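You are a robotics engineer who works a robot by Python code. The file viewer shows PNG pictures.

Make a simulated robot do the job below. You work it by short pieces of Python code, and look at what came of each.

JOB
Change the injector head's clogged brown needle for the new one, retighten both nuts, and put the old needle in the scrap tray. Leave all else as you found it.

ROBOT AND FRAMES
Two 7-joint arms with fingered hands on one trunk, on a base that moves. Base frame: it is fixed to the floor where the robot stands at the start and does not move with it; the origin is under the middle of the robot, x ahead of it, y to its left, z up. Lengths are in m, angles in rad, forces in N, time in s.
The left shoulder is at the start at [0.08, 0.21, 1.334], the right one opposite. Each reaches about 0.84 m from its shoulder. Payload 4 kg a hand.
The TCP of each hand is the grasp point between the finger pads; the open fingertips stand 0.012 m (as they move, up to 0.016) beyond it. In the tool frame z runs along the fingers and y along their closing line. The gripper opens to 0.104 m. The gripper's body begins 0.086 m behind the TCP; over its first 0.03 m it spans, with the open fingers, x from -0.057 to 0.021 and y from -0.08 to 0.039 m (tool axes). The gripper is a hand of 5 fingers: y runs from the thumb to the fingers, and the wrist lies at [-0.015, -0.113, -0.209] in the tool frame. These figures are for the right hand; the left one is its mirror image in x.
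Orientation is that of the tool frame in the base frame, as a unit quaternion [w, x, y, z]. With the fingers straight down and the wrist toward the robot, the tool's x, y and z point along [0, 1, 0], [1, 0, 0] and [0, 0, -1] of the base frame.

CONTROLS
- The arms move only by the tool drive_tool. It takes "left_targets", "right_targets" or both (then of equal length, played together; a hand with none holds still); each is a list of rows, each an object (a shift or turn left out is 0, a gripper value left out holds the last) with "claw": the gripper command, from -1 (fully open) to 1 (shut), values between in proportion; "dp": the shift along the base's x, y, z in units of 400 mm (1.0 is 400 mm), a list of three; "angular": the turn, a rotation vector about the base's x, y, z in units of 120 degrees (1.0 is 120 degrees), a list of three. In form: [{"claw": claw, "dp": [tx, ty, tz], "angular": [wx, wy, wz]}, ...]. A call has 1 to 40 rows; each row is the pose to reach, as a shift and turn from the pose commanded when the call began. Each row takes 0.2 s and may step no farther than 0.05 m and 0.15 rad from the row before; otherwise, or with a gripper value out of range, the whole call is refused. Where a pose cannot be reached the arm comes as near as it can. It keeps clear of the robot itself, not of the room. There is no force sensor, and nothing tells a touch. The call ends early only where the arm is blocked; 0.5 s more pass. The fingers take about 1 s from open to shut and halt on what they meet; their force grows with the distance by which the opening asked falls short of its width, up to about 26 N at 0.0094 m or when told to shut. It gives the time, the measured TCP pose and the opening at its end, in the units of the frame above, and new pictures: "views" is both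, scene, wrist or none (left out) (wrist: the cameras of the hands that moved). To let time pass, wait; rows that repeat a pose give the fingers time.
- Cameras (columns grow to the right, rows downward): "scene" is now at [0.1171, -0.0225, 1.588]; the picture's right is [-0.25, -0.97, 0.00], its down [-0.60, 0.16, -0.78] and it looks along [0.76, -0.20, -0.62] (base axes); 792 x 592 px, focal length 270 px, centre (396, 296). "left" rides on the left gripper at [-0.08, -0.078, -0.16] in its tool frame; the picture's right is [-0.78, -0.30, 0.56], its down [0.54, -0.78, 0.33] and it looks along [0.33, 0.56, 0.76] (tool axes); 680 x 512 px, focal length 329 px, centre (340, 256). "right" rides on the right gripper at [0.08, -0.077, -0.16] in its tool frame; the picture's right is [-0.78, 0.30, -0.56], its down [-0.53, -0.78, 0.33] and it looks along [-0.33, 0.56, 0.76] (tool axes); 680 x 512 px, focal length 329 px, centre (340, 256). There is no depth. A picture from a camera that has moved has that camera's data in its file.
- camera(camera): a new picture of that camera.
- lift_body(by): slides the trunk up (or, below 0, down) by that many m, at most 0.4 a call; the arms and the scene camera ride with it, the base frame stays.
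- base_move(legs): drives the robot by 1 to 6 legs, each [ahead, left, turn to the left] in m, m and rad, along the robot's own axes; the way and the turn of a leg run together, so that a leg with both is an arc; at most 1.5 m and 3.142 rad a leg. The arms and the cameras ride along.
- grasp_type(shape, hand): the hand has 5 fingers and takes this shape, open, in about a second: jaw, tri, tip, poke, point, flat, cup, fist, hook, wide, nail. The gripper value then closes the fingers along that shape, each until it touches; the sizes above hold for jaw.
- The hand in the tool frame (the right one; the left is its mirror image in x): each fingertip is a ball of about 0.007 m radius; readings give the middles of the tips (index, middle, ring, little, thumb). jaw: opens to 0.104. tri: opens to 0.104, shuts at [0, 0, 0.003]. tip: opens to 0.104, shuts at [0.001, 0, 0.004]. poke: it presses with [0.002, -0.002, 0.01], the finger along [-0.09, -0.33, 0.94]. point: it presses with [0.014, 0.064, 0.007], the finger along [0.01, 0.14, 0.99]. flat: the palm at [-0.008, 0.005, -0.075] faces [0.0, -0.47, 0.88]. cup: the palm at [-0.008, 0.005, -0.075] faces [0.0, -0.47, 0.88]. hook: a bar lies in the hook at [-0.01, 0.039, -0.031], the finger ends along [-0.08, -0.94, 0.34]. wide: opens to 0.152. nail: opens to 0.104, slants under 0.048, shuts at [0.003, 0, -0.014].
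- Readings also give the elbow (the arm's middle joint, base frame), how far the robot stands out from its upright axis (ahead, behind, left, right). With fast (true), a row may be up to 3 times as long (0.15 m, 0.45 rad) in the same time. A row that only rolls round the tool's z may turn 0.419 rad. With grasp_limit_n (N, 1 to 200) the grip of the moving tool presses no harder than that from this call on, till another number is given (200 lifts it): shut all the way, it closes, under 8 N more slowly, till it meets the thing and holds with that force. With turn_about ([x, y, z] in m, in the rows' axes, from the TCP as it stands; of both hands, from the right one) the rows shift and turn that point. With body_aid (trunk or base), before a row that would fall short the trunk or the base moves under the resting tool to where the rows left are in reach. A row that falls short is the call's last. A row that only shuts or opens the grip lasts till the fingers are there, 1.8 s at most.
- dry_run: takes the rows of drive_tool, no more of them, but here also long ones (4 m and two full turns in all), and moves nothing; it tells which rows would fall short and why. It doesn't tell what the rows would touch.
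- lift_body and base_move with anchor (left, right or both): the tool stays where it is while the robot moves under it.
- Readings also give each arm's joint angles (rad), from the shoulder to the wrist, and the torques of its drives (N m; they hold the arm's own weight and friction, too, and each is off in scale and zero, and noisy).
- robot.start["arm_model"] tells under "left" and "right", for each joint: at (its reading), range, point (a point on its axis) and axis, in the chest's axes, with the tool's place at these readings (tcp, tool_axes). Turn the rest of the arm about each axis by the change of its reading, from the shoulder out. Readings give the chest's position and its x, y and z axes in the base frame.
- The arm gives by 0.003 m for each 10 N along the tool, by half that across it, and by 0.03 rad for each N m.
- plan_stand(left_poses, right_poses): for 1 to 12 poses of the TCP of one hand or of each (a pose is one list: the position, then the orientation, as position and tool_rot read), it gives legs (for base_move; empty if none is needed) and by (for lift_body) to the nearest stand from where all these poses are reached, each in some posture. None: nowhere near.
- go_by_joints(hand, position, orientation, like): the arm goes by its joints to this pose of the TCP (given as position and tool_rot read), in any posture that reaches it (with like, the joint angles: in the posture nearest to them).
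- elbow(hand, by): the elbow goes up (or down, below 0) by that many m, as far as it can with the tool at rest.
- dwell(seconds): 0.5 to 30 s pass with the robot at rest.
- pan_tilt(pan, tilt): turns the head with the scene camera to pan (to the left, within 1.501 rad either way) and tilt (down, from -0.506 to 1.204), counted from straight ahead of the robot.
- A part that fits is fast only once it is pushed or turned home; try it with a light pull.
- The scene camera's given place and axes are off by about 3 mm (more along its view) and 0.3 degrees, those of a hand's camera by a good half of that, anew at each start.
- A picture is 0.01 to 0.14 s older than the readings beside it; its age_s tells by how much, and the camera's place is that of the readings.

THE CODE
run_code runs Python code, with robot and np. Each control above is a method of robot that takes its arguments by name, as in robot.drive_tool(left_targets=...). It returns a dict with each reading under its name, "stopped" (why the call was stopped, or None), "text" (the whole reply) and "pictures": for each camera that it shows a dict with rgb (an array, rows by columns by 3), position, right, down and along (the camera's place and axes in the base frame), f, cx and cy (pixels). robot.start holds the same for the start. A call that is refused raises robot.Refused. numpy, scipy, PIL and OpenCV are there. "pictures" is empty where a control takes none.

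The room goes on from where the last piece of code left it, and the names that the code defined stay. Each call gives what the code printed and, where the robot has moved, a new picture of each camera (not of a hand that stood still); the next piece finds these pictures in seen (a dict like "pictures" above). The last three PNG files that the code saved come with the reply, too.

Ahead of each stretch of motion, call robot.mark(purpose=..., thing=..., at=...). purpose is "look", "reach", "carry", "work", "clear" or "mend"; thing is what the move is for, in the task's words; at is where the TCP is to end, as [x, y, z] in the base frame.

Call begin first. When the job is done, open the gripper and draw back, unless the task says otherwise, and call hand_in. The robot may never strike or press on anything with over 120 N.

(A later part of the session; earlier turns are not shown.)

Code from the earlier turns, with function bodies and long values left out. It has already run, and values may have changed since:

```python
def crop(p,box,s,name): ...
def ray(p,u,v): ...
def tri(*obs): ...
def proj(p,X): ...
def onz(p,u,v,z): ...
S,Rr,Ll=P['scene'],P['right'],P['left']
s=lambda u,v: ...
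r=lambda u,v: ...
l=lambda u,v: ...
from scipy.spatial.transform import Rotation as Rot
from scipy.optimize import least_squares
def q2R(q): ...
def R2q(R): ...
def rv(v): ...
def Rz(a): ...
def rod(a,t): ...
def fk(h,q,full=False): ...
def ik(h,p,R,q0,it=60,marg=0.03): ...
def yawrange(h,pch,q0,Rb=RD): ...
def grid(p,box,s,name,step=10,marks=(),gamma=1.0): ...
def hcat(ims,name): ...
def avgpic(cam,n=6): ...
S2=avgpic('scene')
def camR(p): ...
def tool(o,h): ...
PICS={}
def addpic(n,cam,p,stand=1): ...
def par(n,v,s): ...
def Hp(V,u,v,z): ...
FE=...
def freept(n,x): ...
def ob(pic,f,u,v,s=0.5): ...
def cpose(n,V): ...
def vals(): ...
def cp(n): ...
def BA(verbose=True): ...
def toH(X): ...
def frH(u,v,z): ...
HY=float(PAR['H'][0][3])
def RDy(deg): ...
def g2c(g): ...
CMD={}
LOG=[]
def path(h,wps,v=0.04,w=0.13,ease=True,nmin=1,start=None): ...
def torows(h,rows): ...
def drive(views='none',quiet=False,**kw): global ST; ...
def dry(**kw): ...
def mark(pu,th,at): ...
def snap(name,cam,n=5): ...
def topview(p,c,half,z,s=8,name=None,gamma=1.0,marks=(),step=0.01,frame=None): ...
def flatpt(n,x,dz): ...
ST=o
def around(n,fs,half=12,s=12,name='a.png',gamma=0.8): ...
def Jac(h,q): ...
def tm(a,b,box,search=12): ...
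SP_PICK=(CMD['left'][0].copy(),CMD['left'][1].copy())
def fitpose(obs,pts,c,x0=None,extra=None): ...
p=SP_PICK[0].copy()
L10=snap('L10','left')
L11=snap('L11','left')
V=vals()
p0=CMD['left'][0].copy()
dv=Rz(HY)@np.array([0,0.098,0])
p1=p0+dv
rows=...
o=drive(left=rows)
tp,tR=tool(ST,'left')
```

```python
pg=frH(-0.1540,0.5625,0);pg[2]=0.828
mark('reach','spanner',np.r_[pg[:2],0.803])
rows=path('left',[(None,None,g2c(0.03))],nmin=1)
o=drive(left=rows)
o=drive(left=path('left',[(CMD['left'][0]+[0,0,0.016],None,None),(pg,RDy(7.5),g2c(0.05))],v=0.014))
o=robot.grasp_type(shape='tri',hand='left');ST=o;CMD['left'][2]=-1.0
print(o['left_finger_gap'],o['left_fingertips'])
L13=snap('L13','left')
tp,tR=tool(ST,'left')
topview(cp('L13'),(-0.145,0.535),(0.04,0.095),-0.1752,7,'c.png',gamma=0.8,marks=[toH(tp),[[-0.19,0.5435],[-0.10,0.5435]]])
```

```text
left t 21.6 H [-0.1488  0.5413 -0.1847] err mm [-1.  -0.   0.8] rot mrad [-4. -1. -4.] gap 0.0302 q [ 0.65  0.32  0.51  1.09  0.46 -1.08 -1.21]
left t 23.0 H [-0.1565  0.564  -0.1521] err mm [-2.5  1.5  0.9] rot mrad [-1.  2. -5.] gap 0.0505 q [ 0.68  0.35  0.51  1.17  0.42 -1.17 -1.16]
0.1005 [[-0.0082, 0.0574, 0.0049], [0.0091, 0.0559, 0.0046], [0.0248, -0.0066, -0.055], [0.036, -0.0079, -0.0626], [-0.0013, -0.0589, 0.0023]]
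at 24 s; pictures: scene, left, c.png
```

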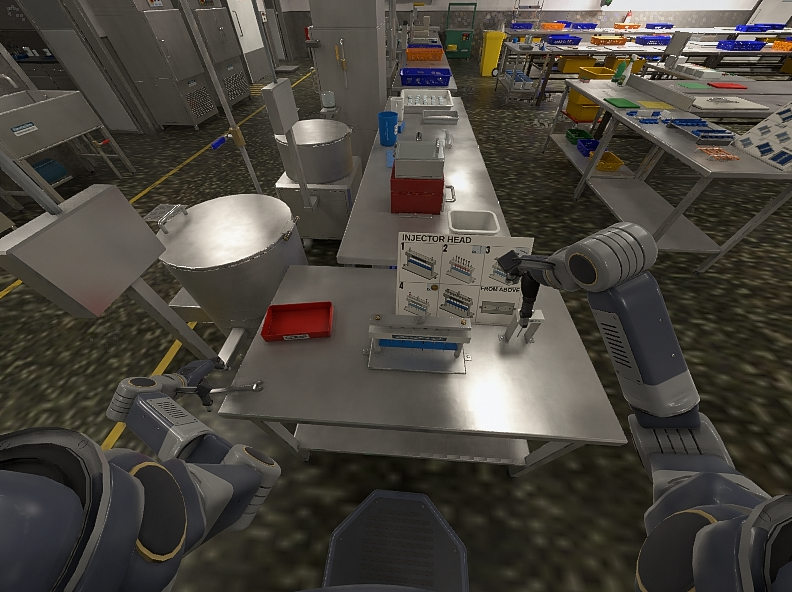

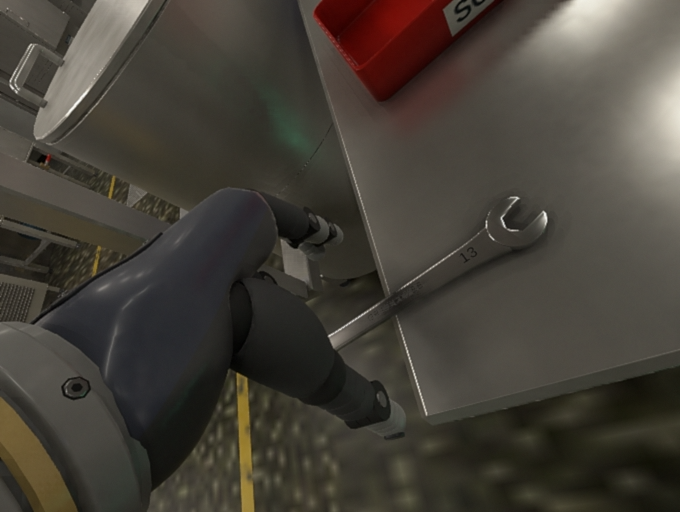

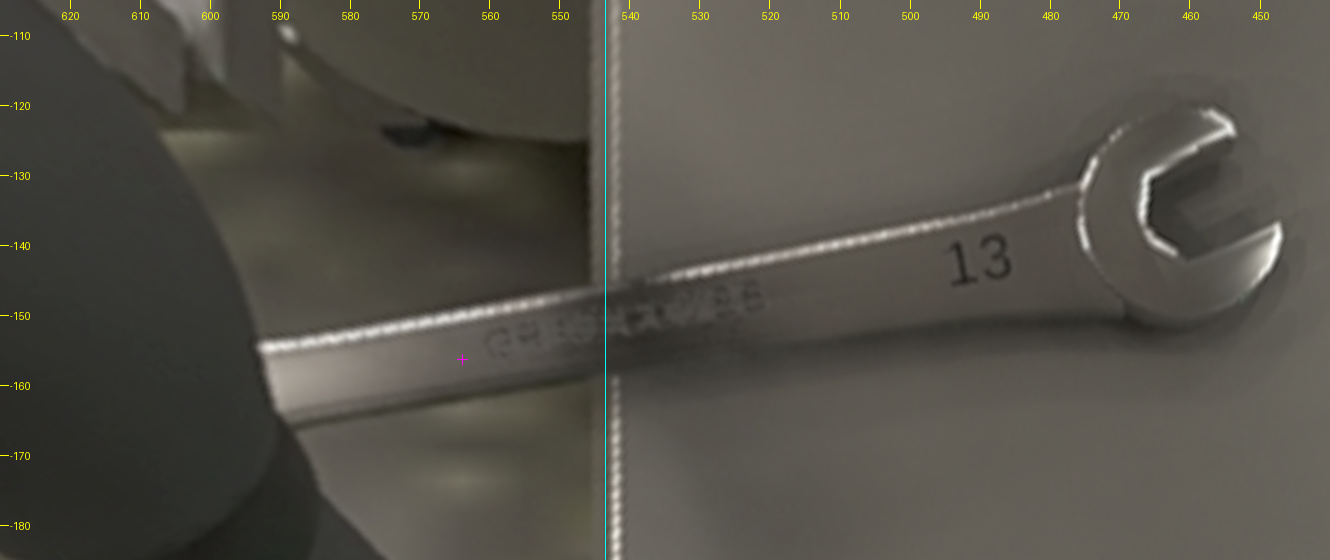

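```python
pg=CMD['left'][0]+Rz(HY)@np.array([0.0005,-0.0005,0]);pg[2]=0.8050
Rg=RDy(9.6)
o=drive(left=path('left',[(np.r_[pg[:2],0.822],Rg,g2c(0.045)),(pg,Rg,g2c(0.03))],v=0.005,nmin=6))
print(o['left_fingertips'],o['left_joint torques'])
L14=snap('L14','left')
grid(L14,(280,180,540,400),4,'a.png',20,gamma=0.7)
```

```text
left t 25.6 H [-0.154   0.5618 -0.1757] err mm [-0.5 -0.2  0.3] rot mrad [-2.  6. -6.] gap 0.0314 q [ 0.68  0.35  0.52  1.09  0.42 -1.08 -1.16]
[[-0.0076, 0.0206, 0.0031], [0.0096, 0.017, 0.0022], [0.0256, -0.0072, -0.058], [0.036, -0.0083, -0.0633], [-0.0015, -0.0173, 0.0009]] [-0.47, 8.82, -0.57, 5.87, 0.64, 0.32, 0.02]
at 26 s; pictures: scene, left, a.png
```

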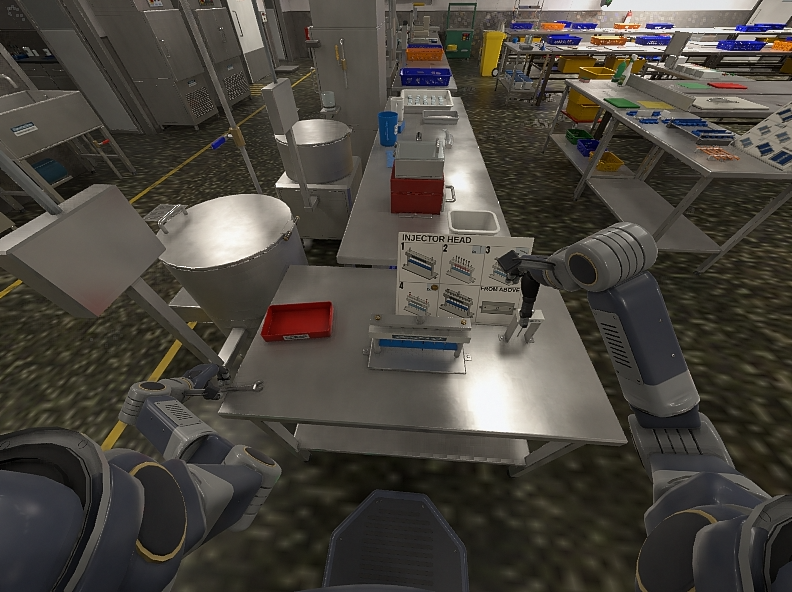

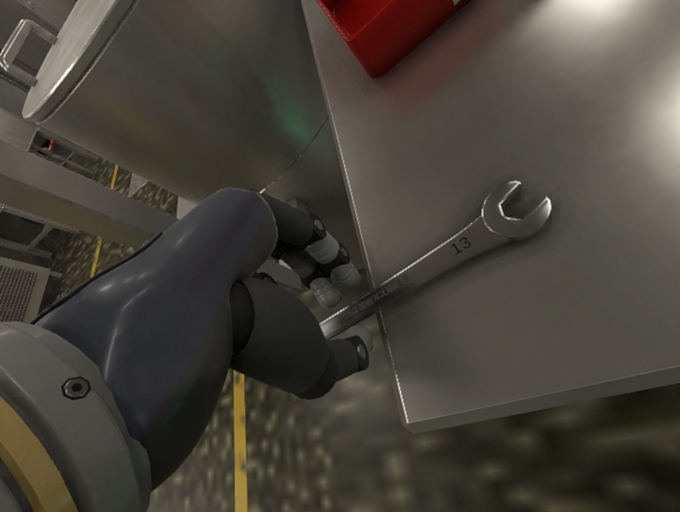

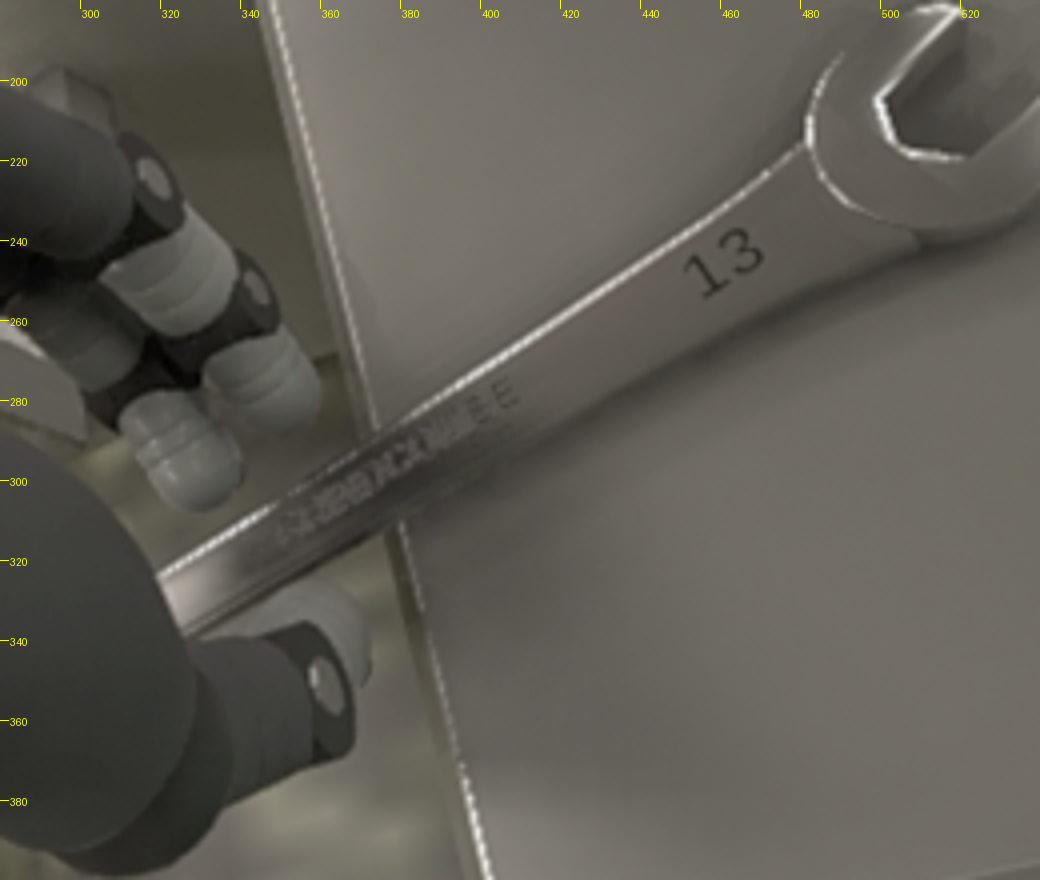

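```python
pg=CMD['left'][0]+[0,0,-0.0005]
o=drive(left=[(pg,Rg,g2c(0.02)),(pg,Rg,g2c(0.012)),(pg,Rg,1.0),(pg,Rg,1.0)])
SP_GRIP=(pg.copy(),Rg.copy())
print(o['left_fingertips'],o['left_joint torques'])
L15=snap('L15','left')
grid(L15,(280,170,570,400),4,'a.png',20,gamma=0.7)
```

```text
left t 27.9 H [-0.1533  0.5632 -0.1763] err mm [0.2 1.2 0.2] rot mrad [-3.  3. -4.] gap 0.0104 q [ 0.68  0.35  0.52  1.09  0.42 -1.08 -1.17]
[[-0.0102, 0.011, 0.0034], [0.006, 0.0119, 0.0028], [0.025, -0.0063, -0.0616], [0.0366, -0.0072, -0.067], [-0.001, -0.0092, 0.0022]] [-0.43, 8.83, -0.42, 6.16, 0.72, 0.14, -0.01]
at 28 s; pictures: scene, left, a.png
```

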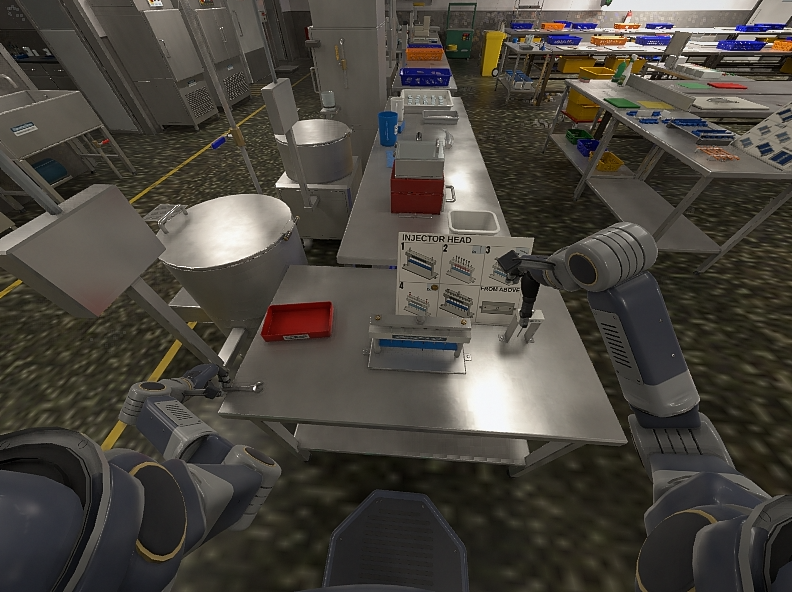

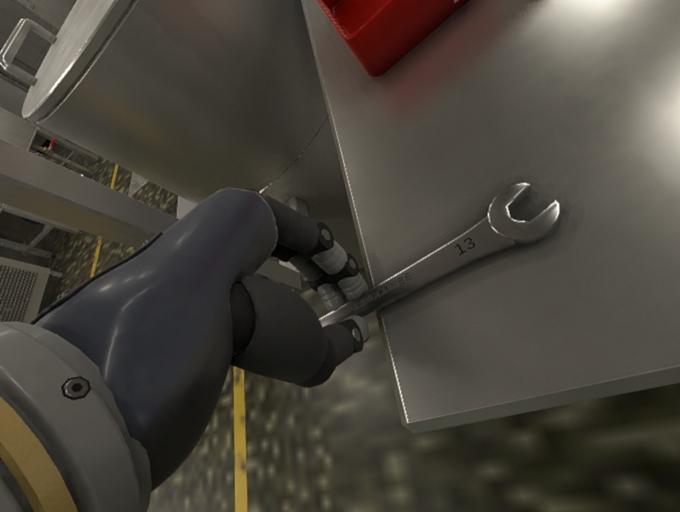

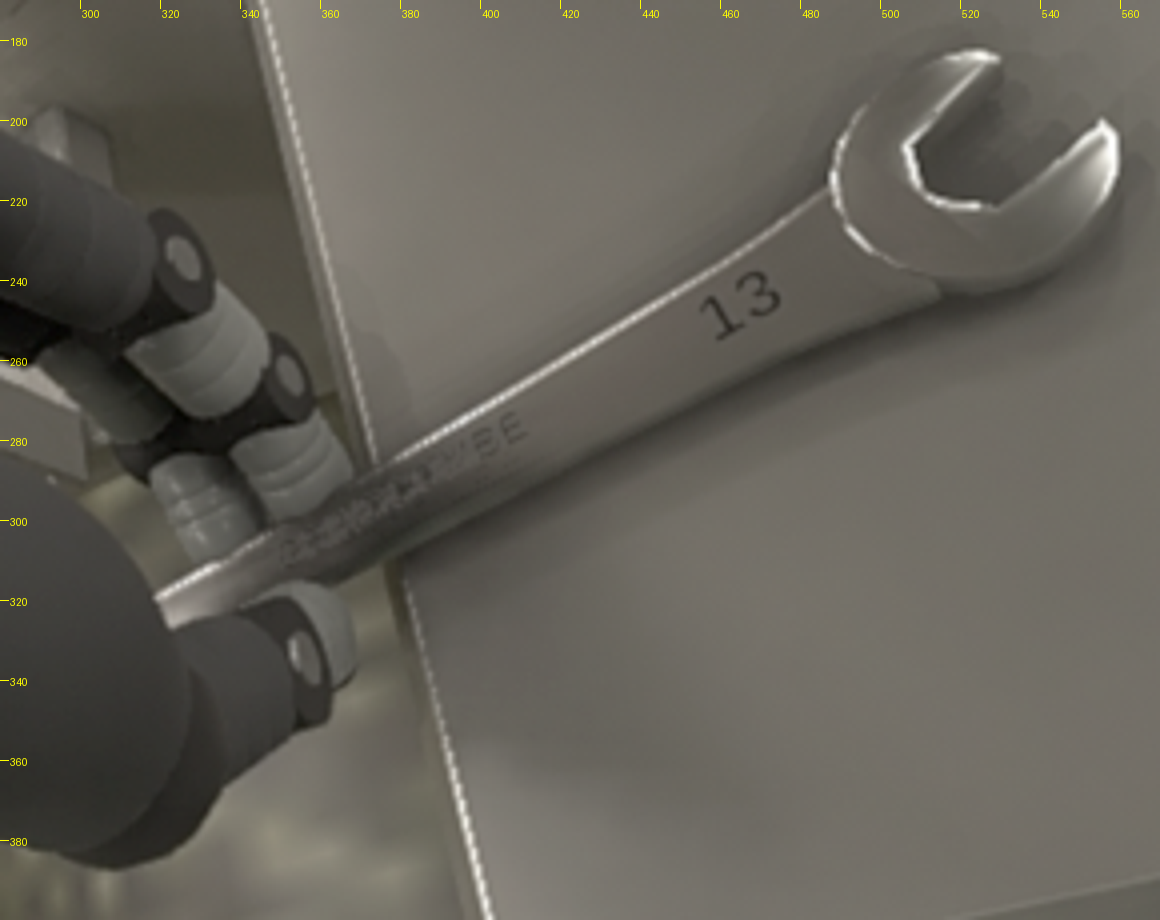

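```python
V=vals()
def hexpts(c,ang,af=0.013,close=True):
    r_=af/np.sqrt(3);return [[c[0]+r_*np.cos(np.radians(ang+60*k)),c[1]+r_*np.sin(np.radians(ang+60*k))] for k in range(7 if close else 6)]
sv=float(V['sv'][0])
hcat([topview(cp('L2'),(0,sv),(0.014,0.014),0.0066,22,None,0.7,marks=[[0,sv]],step=0.005),topview(cp('R2'),(0,-sv),(0.014,0.014),0.0066,22,None,0.7,marks=[[0,-sv]],step=0.005)],'a.png')
topview(cp('L15'),(-0.138,0.465),(0.02,0.03),-0.1750,22,'b.png',0.8,step=0.005)
```

```text
at 28 s; pictures: a.png, b.png
```

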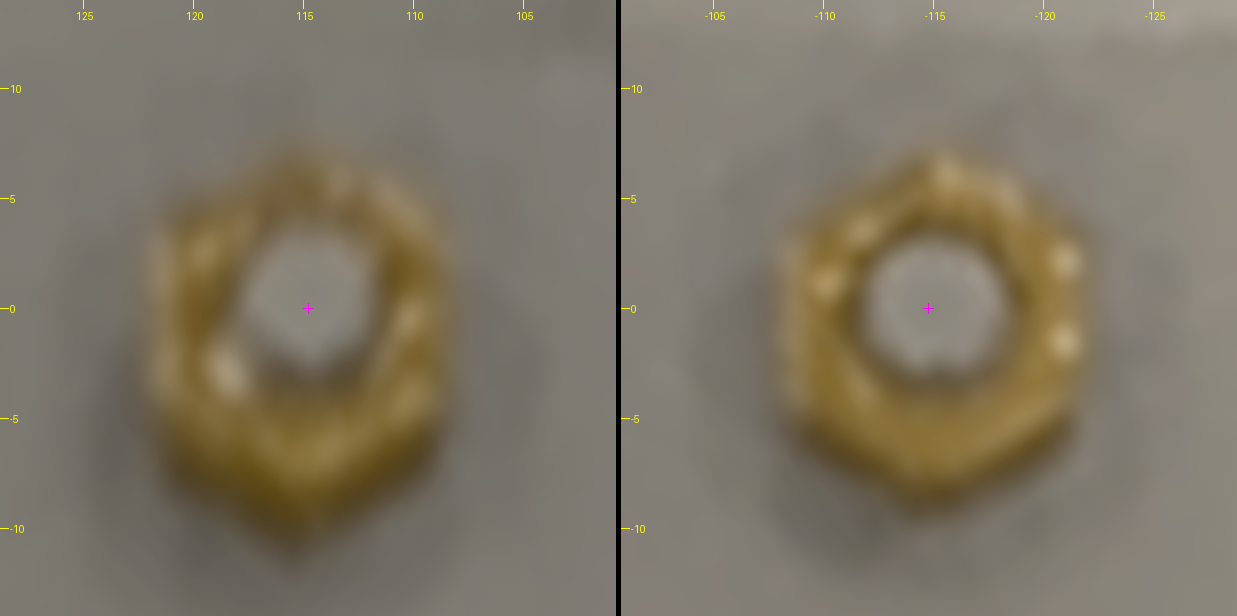

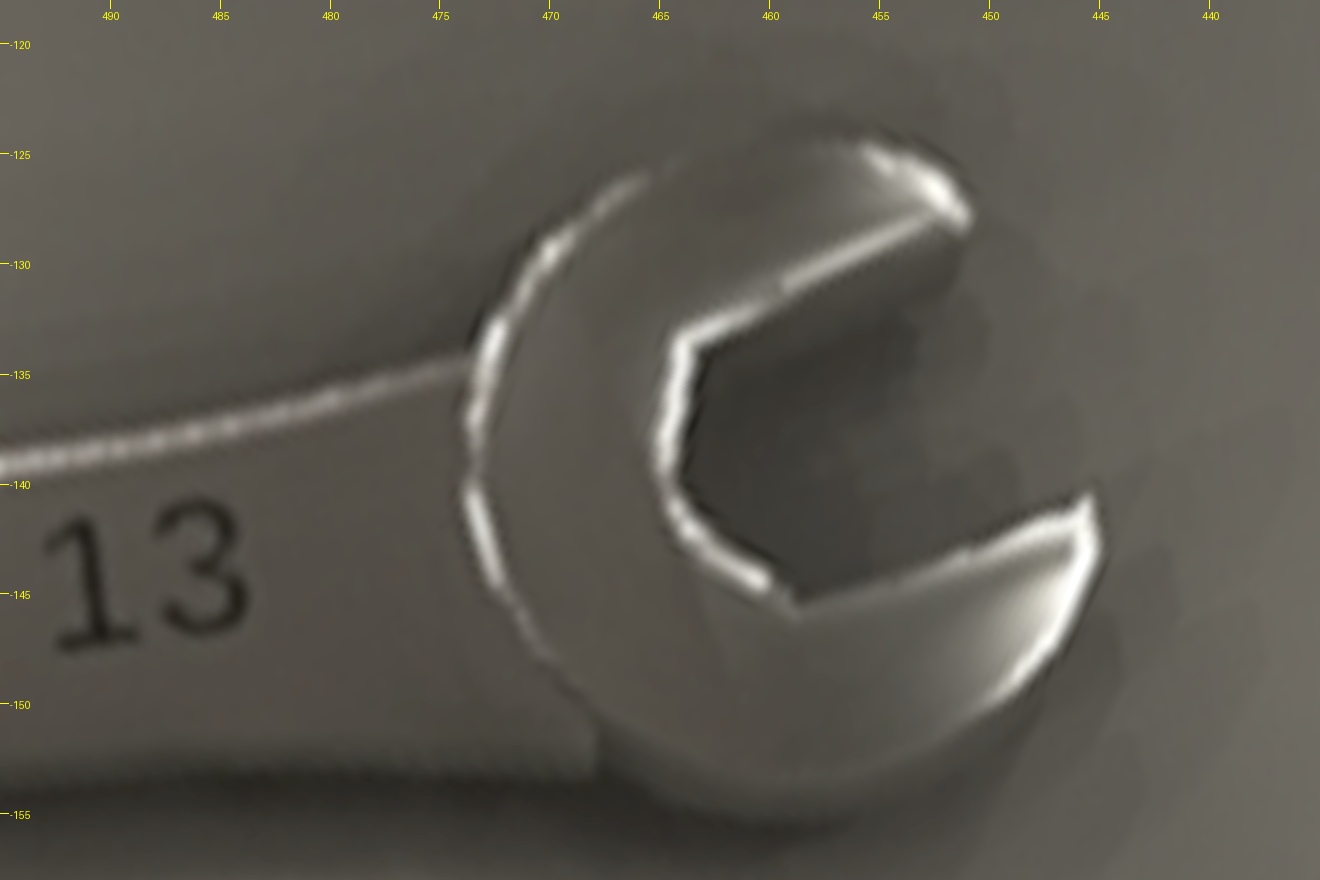

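```python
def Hdir(deg): return Rz(HY)@np.array([np.cos(np.radians(deg)),np.sin(np.radians(deg)),0])
tp=np.mean([LOG[-1][4],LOG[-2][4]+[0,0,-0.0005]],0);tR=CMD['left'][1]
# errors of the last readings against the tracked command
errs=np.array([l_[4]-l_[2] for l_ in LOG]);print(errs.mean(0),errs.std(0))
JAWw=frH(-0.1380,0.4576,0);JAWw[2]=0.8007   # jaw centre, underside
JAW=tR.T@(JAWw-CMD['left'][0]);print('jaw in tool',JAW)
JYAW=-76.8
def sp_pose(c,jdeg,back=0.0,up=0.0,zbar=0.0):
    R=RDy(jdeg-JYAW);return frH(c[0],c[1],zbar+up)-back*Hdir(jdeg)-R@JAW,R
pp,RR=sp_pose((0,sv),-60,0.026,0.014)
p0=CMD['left'][0]
rows=path('left',[(p0+[0,0,0.012],None,None)],v=0.006,ease=False)
st=rows[-1]
rows+=path('left',[(p0+[0,0,0.06]+0.1*(pp-p0)*[1,1,0],None,None),(np.r_[(p0+0.55*(pp-p0))[:2],pp[2]],RR,None),(np.r_[(p0+0.85*(pp-p0))[:2],pp[2]+0.012],RR,None),(pp,RR,None)],v=0.035,start=st)
dry(left=rows)
mark('carry','spanner',pp)
o=drive(left=rows)
print(o['left_fingertips'],o['left_joint torques'])
L16=snap('L16','left');R3=snap('R3','right')
hcat([grid(L15,(440,150,600,290),4,None,20,gamma=0.7),grid(L16,(440,150,600,290),4,None,20,gamma=0.7)],'a.png')
```

```text
[-0.001  -0.      0.0014] [0.0007 0.0005 0.0014]
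jaw in tool [-0.1055 -0.0021  0.0038]
every row is in reach
left fingertips at the last pose, as now bent (base frame): [[0.849, 0.23, 0.996], [0.841, 0.244, 0.996], [0.814, 0.249, 1.061], [0.808, 0.258, 1.066], [0.826, 0.226, 0.997]]
left t 32.2 H [-0.0442  0.2409  0.0175] err mm [-2.7  1.9 -0.3] rot mrad [-6.  3. -1.] gap 0.0104 q [-0.09  0.27  0.06  1.83 -0.21 -1.48  0.29]
[[-0.0095, 0.0122, 0.0027], [0.008, 0.0123, 0.003], [0.0244, -0.0057, -0.0654], [0.0368, -0.0051, -0.07], [-0.001, -0.0092, 0.0022]] [-0.02, 7.72, 0.22, 5.85, -0.23, 0.82, -0.01]
at 32 s; pictures: scene, left, a.png
```

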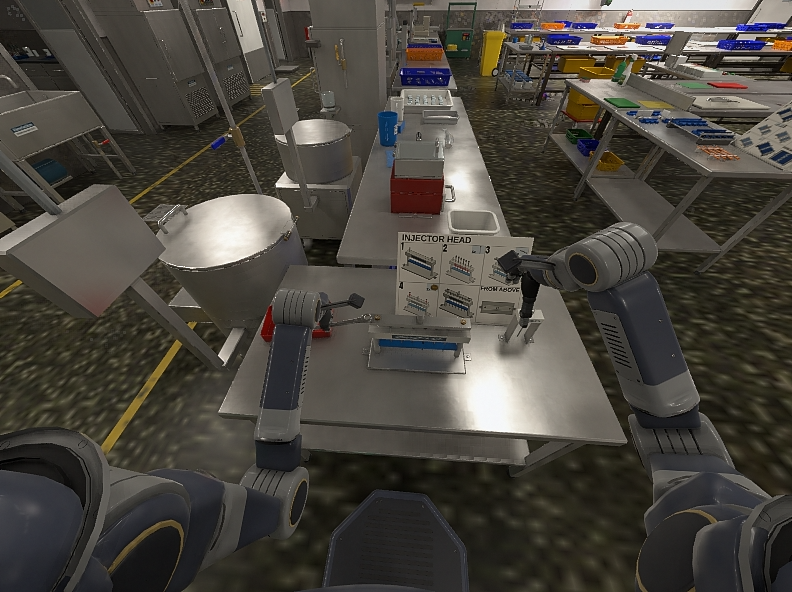

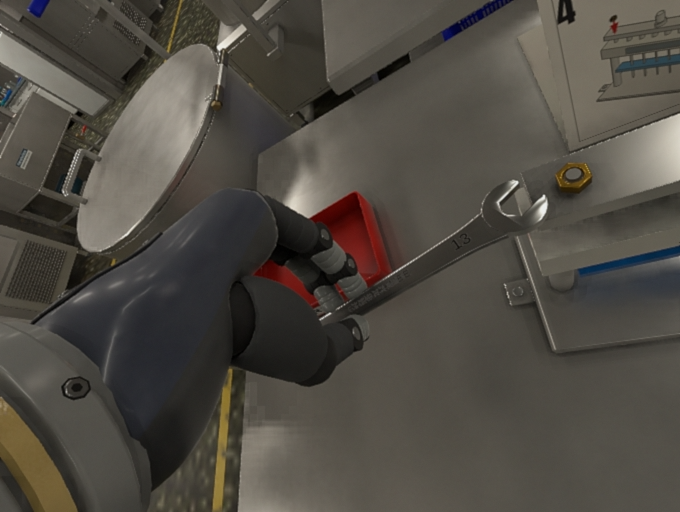

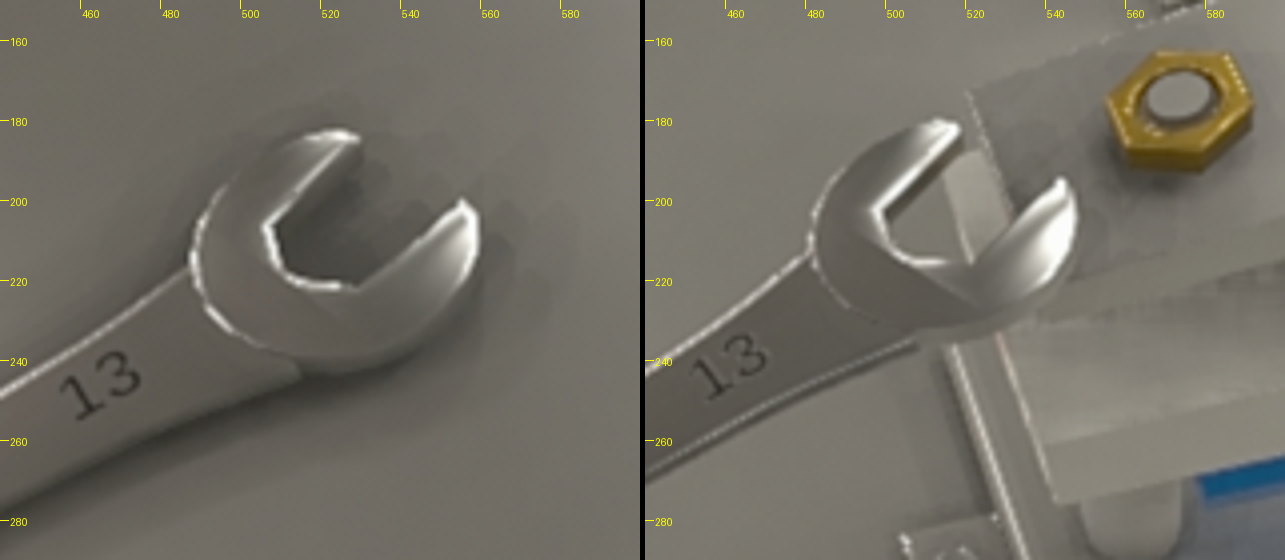

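```python
S16=snap('S16','scene',3)
p15=cp('L15')
lm15={'T1':(528.5,184.5,0.8054),'T2':(555.5,200.3,0.8054),'13':(458.5,254.3,0.8052),'I1':(506.7,206.3,0.8062),'I2':(529.7,222.5,0.8062),'N1':(487.5,217,0.8052),'N2':(515,243.5,0.8045)}
LMW=np.array([onz(p15,*v) for v in lm15.values()])
# spanner frame: origin jaw centre underside, x = jaw opening direction, z up
Rs15=Rz(HY+np.radians(-67.2));LM=(LMW-JAWw)@Rs15
GRIP=Rs15.T@(SP_GRIP[0]+SP_GRIP[1]@np.array([-0.001,0.001,0.0025])-JAWw)
print(LM,GRIP)
def fitsp(p,uv,extra_obs=(),sg=0.001,h='left'):
    tp,tR=p['cmd'];
    # tool pose that goes with this camera pose
    Rc=camR(p);Rt=Rc@REL[1].T;tt=p['position']-Rt@REL[0]
    g=tt+Rt@GT;R0=Rt@RS_T
    def res(x):
        R=rv(x[3:])@R0;t=g+x[:3]-R@GRIP;out=[]
        for i,q in uv.items(): out+=list((proj(p,t+R@LM[i])-q)/0.6)
        for pp_,X,q in extra_obs: out+=list((proj(pp_,t+R@X)-q)/0.6)
        return np.r_[out,x[:3]/sg,x[3:]/0.2]
    r_=least_squares(res,np.zeros(6),x_scale=[1e-3]*3+[1e-2]*3);x=r_.x
    R=rv(x[3:])@R0;t=g+x[:3]-R@GRIP
    e=Rot.from_matrix(Rz(-HY)@R).as_euler('ZYX',degrees=True)
    print('jaw at',(toH(t)*1e3).round(1),'yaw,pitch(down),roll',e.round(1),'grip shift',(Rt.T@x[:3]*1e3).round(1),'res',(r_.fun[:-6]*0.6).round(1))
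    return t,R,Rt.T@(t-tt),Rt.T@R,tt,Rt
REL=(SP_GRIP[1].T@(p15['position']-SP_GRIP[0]),SP_GRIP[1].T@camR(p15))
GT=np.array([-0.001,0.001,0.0025]);RS_T=SP_GRIP[1].T@Rs15
uv16={0:(517.5,182.5),1:(544,194.7),2:(455,249.3),3:(497.7,202.5),4:(521.7,216.3),5:(481,213),6:(508,235.5)}
F=fitsp(cp('L16'),uv16)
around('L16',['nutL','barTBL','barBFL','manTFL','manBFL','plTFL','tabL'],14,7)
c=proj(cp('S16'),F[0])
grid(S16,(c[0]-45,c[1]-20,c[0]+25,c[1]+25),16,'b.png',5,marks=[proj(cp('S16'),F[0]+F[1]@x) for x in LM])
```

```text
[[ 0.01    0.0074  0.0047]
 [ 0.0102 -0.007   0.0047]
 [-0.0357  0.0057  0.0045]
 [-0.004   0.0065  0.0055]
 [-0.0041 -0.007   0.0055]
 [-0.013   0.0098  0.0045]
 [-0.015  -0.009   0.0038]] [-0.1011  0.0269  0.0013]
jaw at [ -7.9 142.2   6.9] yaw,pitch(down),roll [-55.7   3.7  -1.8] grip shift [ 0.6  0.3 -0.2] res [ 0.  -0.3 -0.3  0.1 -0.1 -0.1  0.8  0.  -0.5 -0.5 -0.2  0.4  0.5  0.5]
nutL [574.2 174.5]
barTBL [521.2 172.6]
barBFL [541.4 229.8]
manTFL [540.  262.4]
manBFL [543.6 276.2]
plTFL [555.1 349.8]
tabL [517.5 292.1]
at 32 s; pictures: a.png, b.png
```

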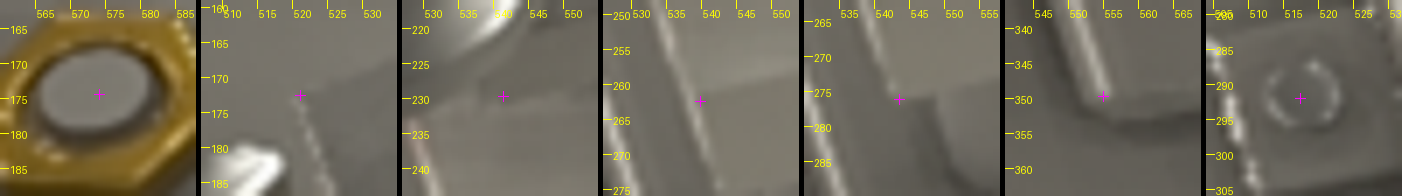

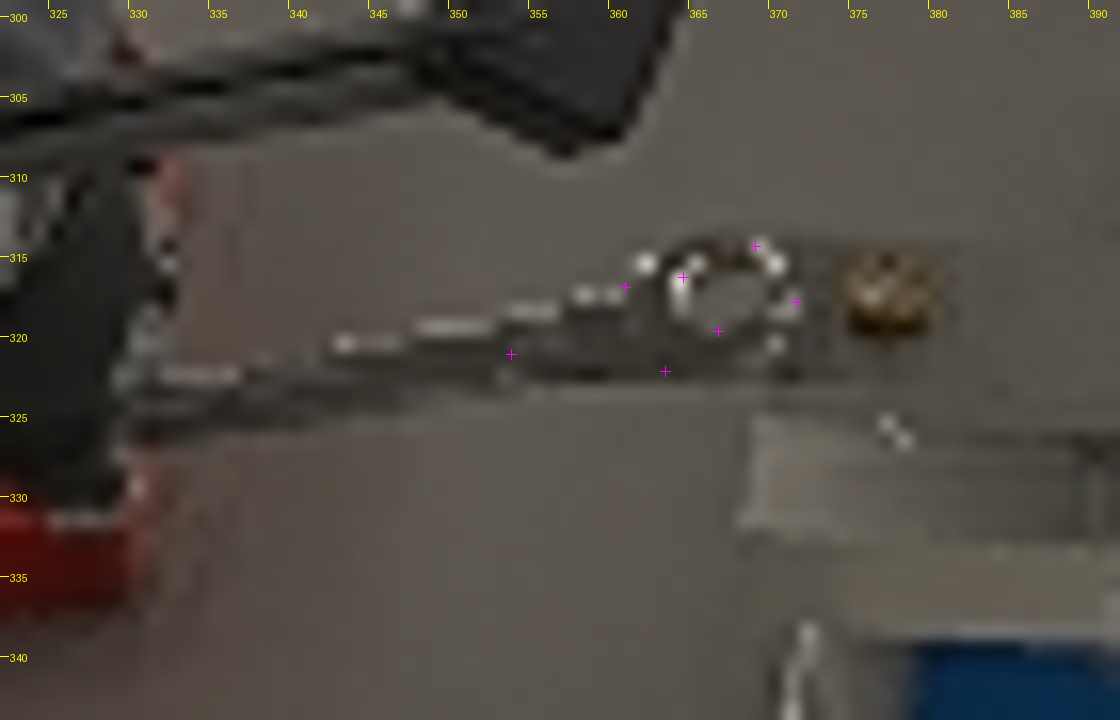

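```python
for a in [('L16','nutL',573.7,173.9),('L16','barTBL',520.8,172.6),('L16','manBFL',543.2,275.8),('L16','plTFL',555,350),('L16','tabL',517.8,291.7),('L16','manTFL',539.6,262.4)]: ob(*a)
V,sd=BA(False);print(V['H'],sd['H'],V['c_left'],V['sv'],V['sz']);sv=float(V['sv'][0])
F=fitsp(cp('L16'),uv16)
def sp_goal(F,cmd,c,jdeg,back=0.0,up=0.0,side=0.0,pitch=0.0):
    """command pose that brings the jaw (measured at F while commanded cmd) to the goal"""
    Rg=Rz(HY+np.radians(jdeg))@rv([0,np.radians(pitch),0]);tg=frH(c[0],c[1],up)-back*Hdir(jdeg)+side*Hdir(jdeg+90)
    D=Rg@F[1].T
    return tg+D@(cmd[0]-F[0]),D@cmd[1]
pp,RR=sp_goal(F,L16['cmd'],(0,sv),-60,0.021,0.0012,pitch=0.5)
print(toH(pp),toH(CMD['left'][0]))
mark('work','left nut',pp)
o=drive(left=path('left',[(pp,RR,None)],v=0.005))
print(o['left_fingertips'],o['left_joint torques'])
L17=snap('L17','left')
grid(L17,(440,140,600,290),7,'a.png',10,gamma=0.7)
```

```text
rms 0.5674975769645402 [('R0', 'barTFR', [-1.2, -0.5])]
[0.9456 0.0158 0.981  0.2999] [0.0016 0.0013 0.0021 0.0026] [-0.0001  0.0019  0.0009 -0.0032  0.0015 -0.0004] [0.1148] [0.0068]
jaw at [ -8.  142.1   6.8] yaw,pitch(down),roll [-55.7   3.7  -1.8] grip shift [ 0.6  0.3 -0.2] res [ 0.  -0.3 -0.3  0.1 -0.1 -0.1  0.8  0.  -0.5 -0.5 -0.2  0.4  0.5  0.5]
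[-0.0369  0.2323  0.0075] [-0.0414  0.2388  0.0178]
left t 33.3 H [-0.0393  0.2336  0.0087] err mm [-2.3  1.3  1.2] rot mrad [-2. -1. -0.] gap 0.0099 q [-0.08  0.22  0.07  1.83 -0.13 -1.36  0.23]
[[-0.0095, 0.0122, 0.0027], [0.0054, 0.0116, 0.0031], [0.0251, -0.0053, -0.066], [0.0368, -0.0051, -0.07], [-0.001, -0.0092, 0.0022]] [-0.13, 7.04, 0.38, 6.27, -0.1, 0.94, -0.03]
at 33 s; pictures: scene, left, a.png
```

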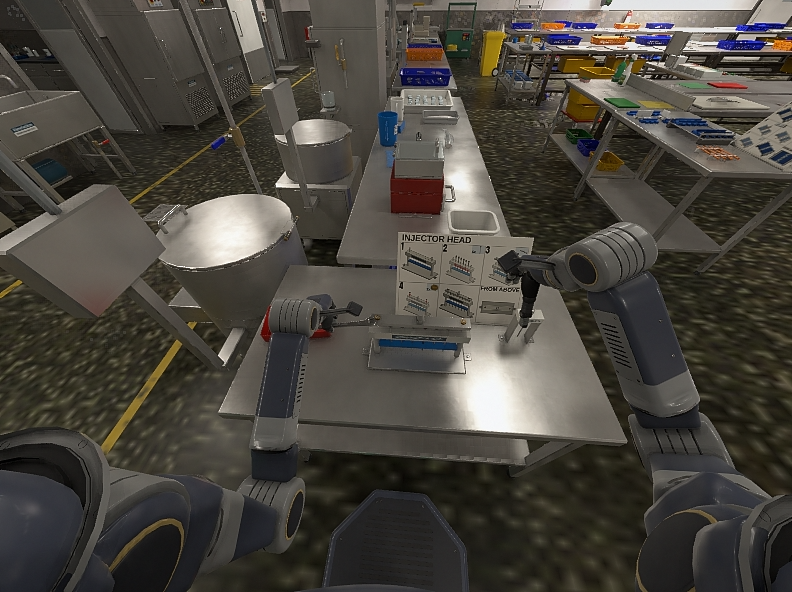

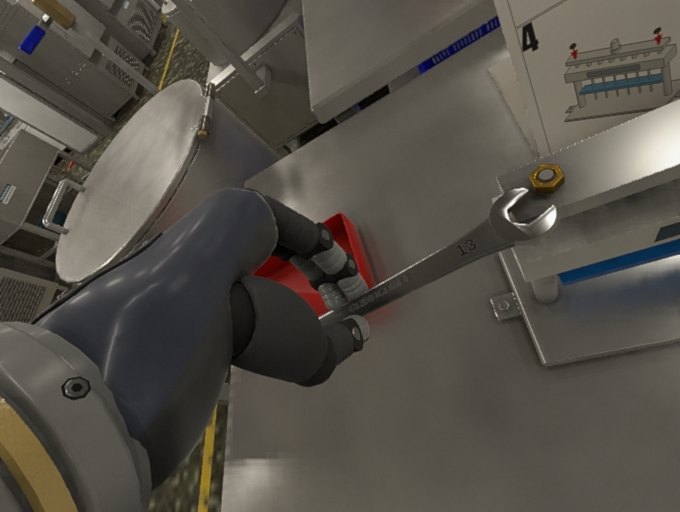

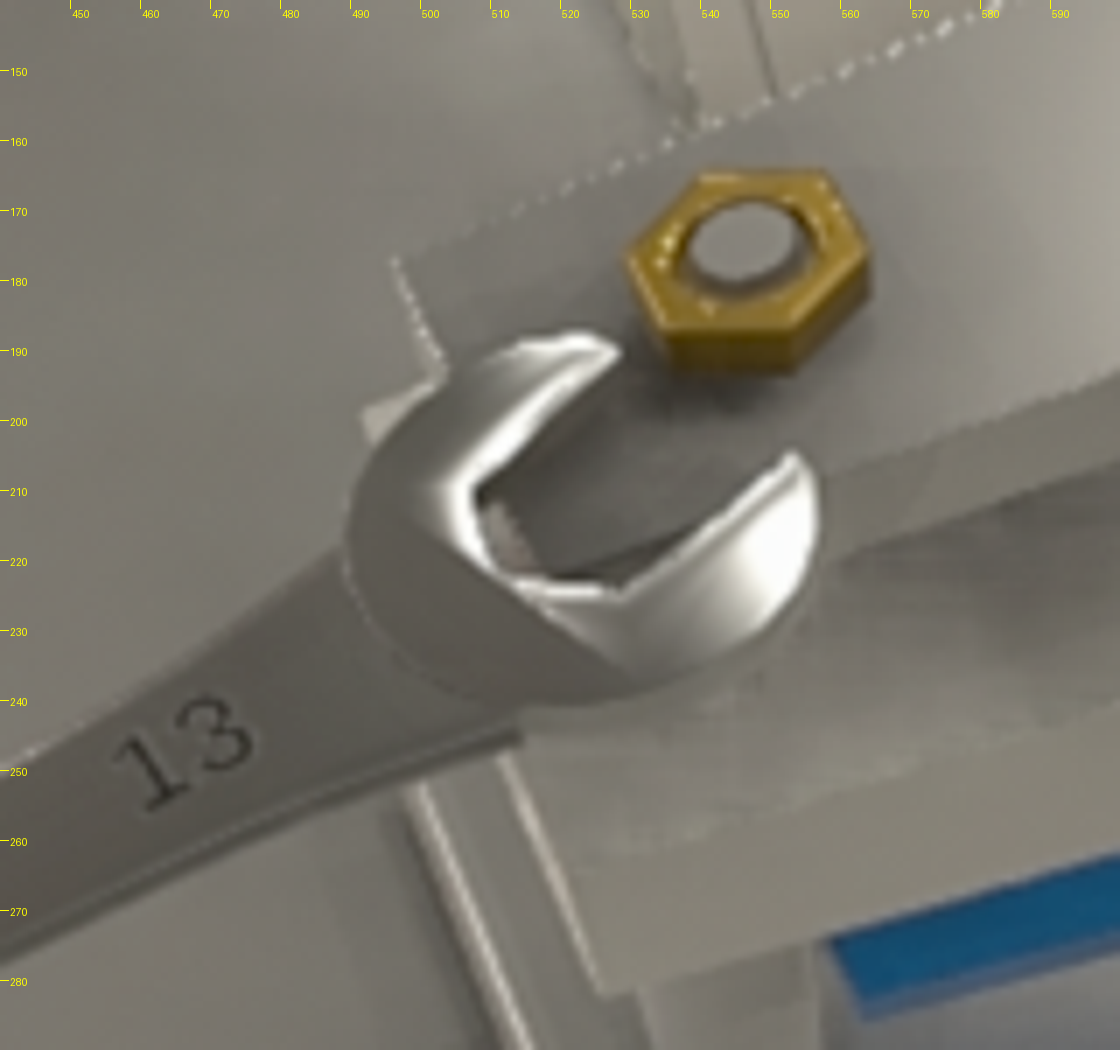

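```python
for a in [('L17','nutL',546.3,174.3),('L17','barTBL',496,177),('L17','manBFL',525.5,282.3),('L17','manTBL',491.5,199)]: ob(*a)
V,sd=BA(False);sv=float(V['sv'][0])
uv17={0:(528,190.3),1:(553.3,204.7),2:(461,255.3),3:(507,209.7),4:(528.7,224.7),5:(488.7,218),6:(514.5,243.5)}
F=fitsp(cp('L17'),uv17)
topview(cp('L17'),(-0.005,sv+0.012),(0.02,0.028),0.006,20,'a.png',0.7,marks=[hexpts((0,sv),0),[[0,sv],[-0.015,sv+0.026]]],step=0.005)
```

```text
rms 0.567335716292491 [('R0', 'barTFR', [-1.2, -0.5])]
jaw at [-13.9 130.   -0.1] yaw,pitch(down),roll [-62.9   1.6   1.3] grip shift [-0.4  0.7  0.2] res [-0.6 -0.4 -0.  -0.2 -0.6 -1.1 -0.  -0.2  0.6 -0.2 -0.2  1.5  0.8  0.7]
at 33 s; pictures: a.png
```

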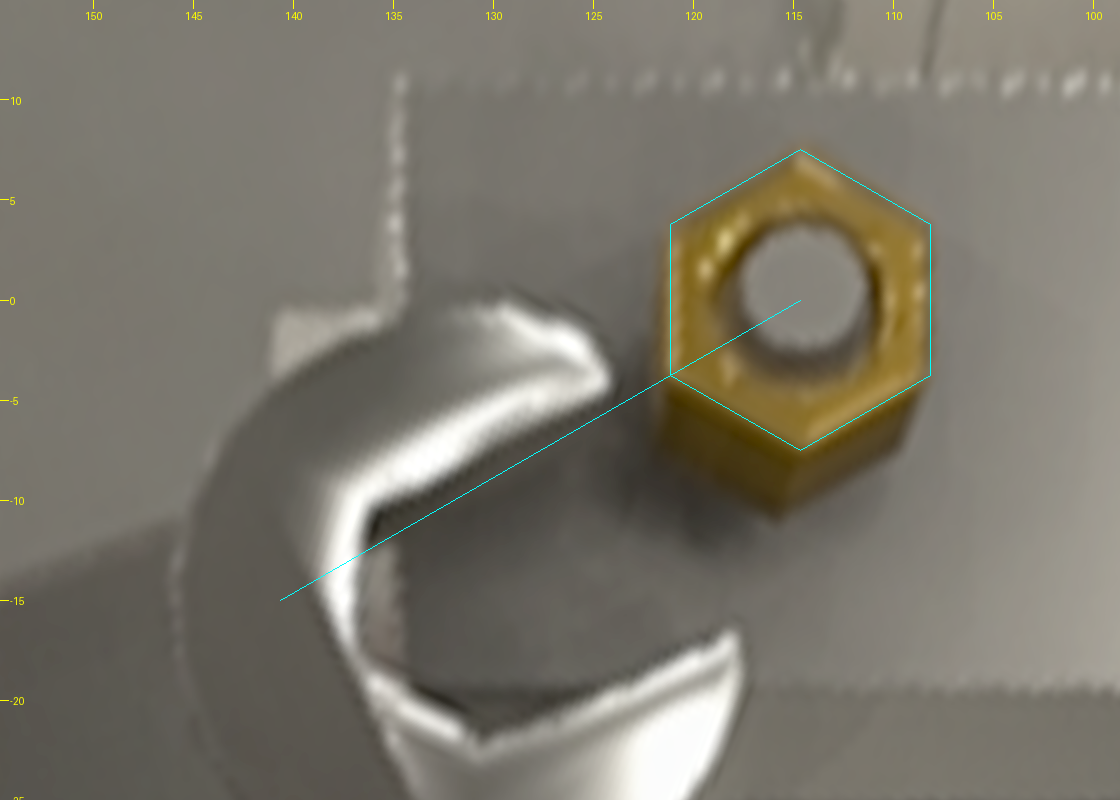

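```python
pp,RR=sp_goal(F,L17['cmd'],(0,sv),-60,0.0195,0.0005,pitch=1.0)
o=drive(left=path('left',[(pp,RR,None)],v=0.003))
print(o['left_fingertips'],o['left_joint torques'])
L18=snap('L18','left')
hcat([grid(L18,(450,150,590,270),5,None,10,gamma=0.7),topview(cp('L18'),(-0.005,sv+0.012),(0.02,0.022),0.006,15,None,0.7,marks=[hexpts((0,sv),0),[[0,sv],[-0.015,sv+0.026]]],step=0.005)],'a.png')
```

```text
left t 34.0 H [-0.0389  0.2338  0.0063] err mm [-1.6  1.3  0.3] rot mrad [ 0. -1.  0.] gap 0.0107 q [-0.09  0.23  0.07  1.82 -0.15 -1.39  0.29]
[[-0.0095, 0.0122, 0.0027], [0.0103, 0.0115, 0.0025], [0.0251, -0.0053, -0.066], [0.0368, -0.0051, -0.07], [-0.001, -0.0092, 0.0022]] [-0.62, 8.06, 0.27, 5.78, -0.21, 0.82, -0.03]
at 34 s; pictures: scene, left, a.png
```

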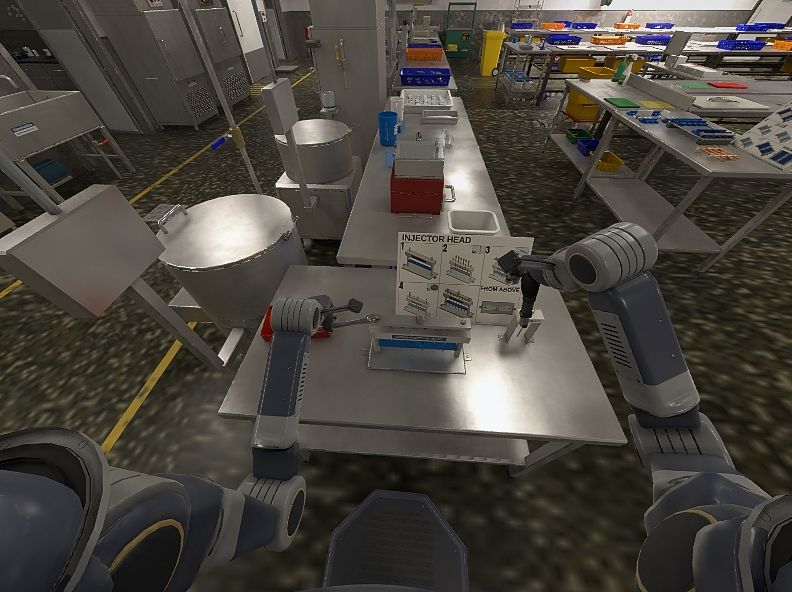

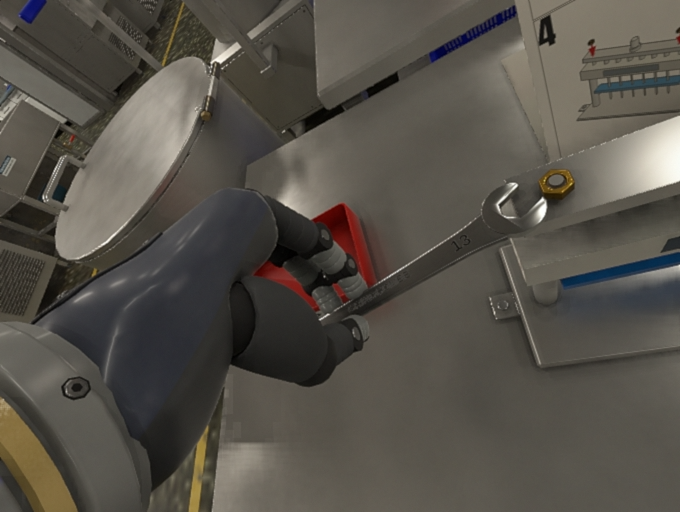

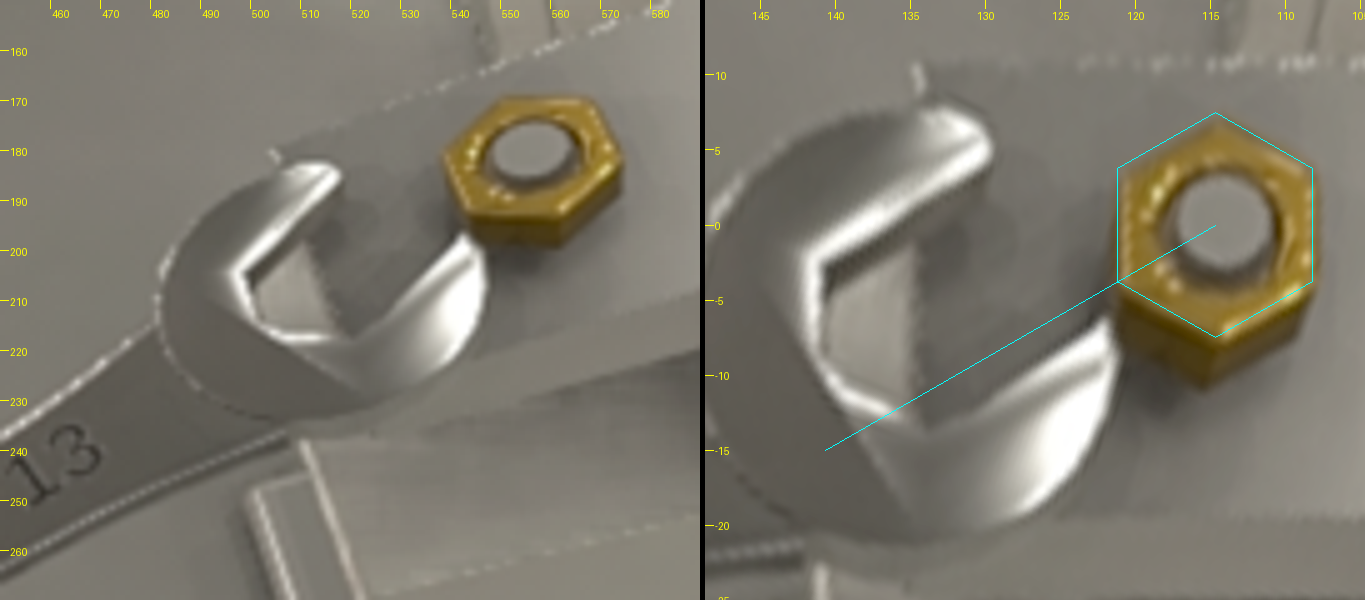

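```python
ims=[]
for k in range(4):
    o=robot.dwell(seconds=0.5);ST=o
    p=snap('tmp','left',2);print(o['time'],o['left_finger_gap'],o['left_fingertips'][0],o['left_fingertips'][1],o['left_fingertips'][4],tm(L18,p,(446,230,474,254)))
    ims.append(grid(p,(470,160,585,245),3,None,10,gamma=0.7))
PICS.pop('tmp')
hcat(ims,'a.png')
```

```text
34.5 0.0105 [-0.0095, 0.0122, 0.0027] [0.0099, 0.0101, 0.0025] [-0.0026, -0.0098, 0.0014] (array([ -3.17, -10.06]), 0.75)
35.0 0.0105 [-0.0095, 0.0122, 0.0027] [0.0099, 0.0101, 0.0025] [-0.0026, -0.0098, 0.0014] (array([-3.77, -9.02]), 0.76)
35.5 0.0105 [-0.0095, 0.0122, 0.0027] [0.0099, 0.0101, 0.0025] [-0.0019, -0.0102, 0.0022] (array([  3, -12]), -1)
36.0 0.0104 [-0.0095, 0.0122, 0.0027] [0.0118, 0.0109, 0.0035] [-0.0001, -0.0095, 0.0022] (array([-1.11, -3.09]), 0.96)
at 36 s; pictures: scene, a.png
```

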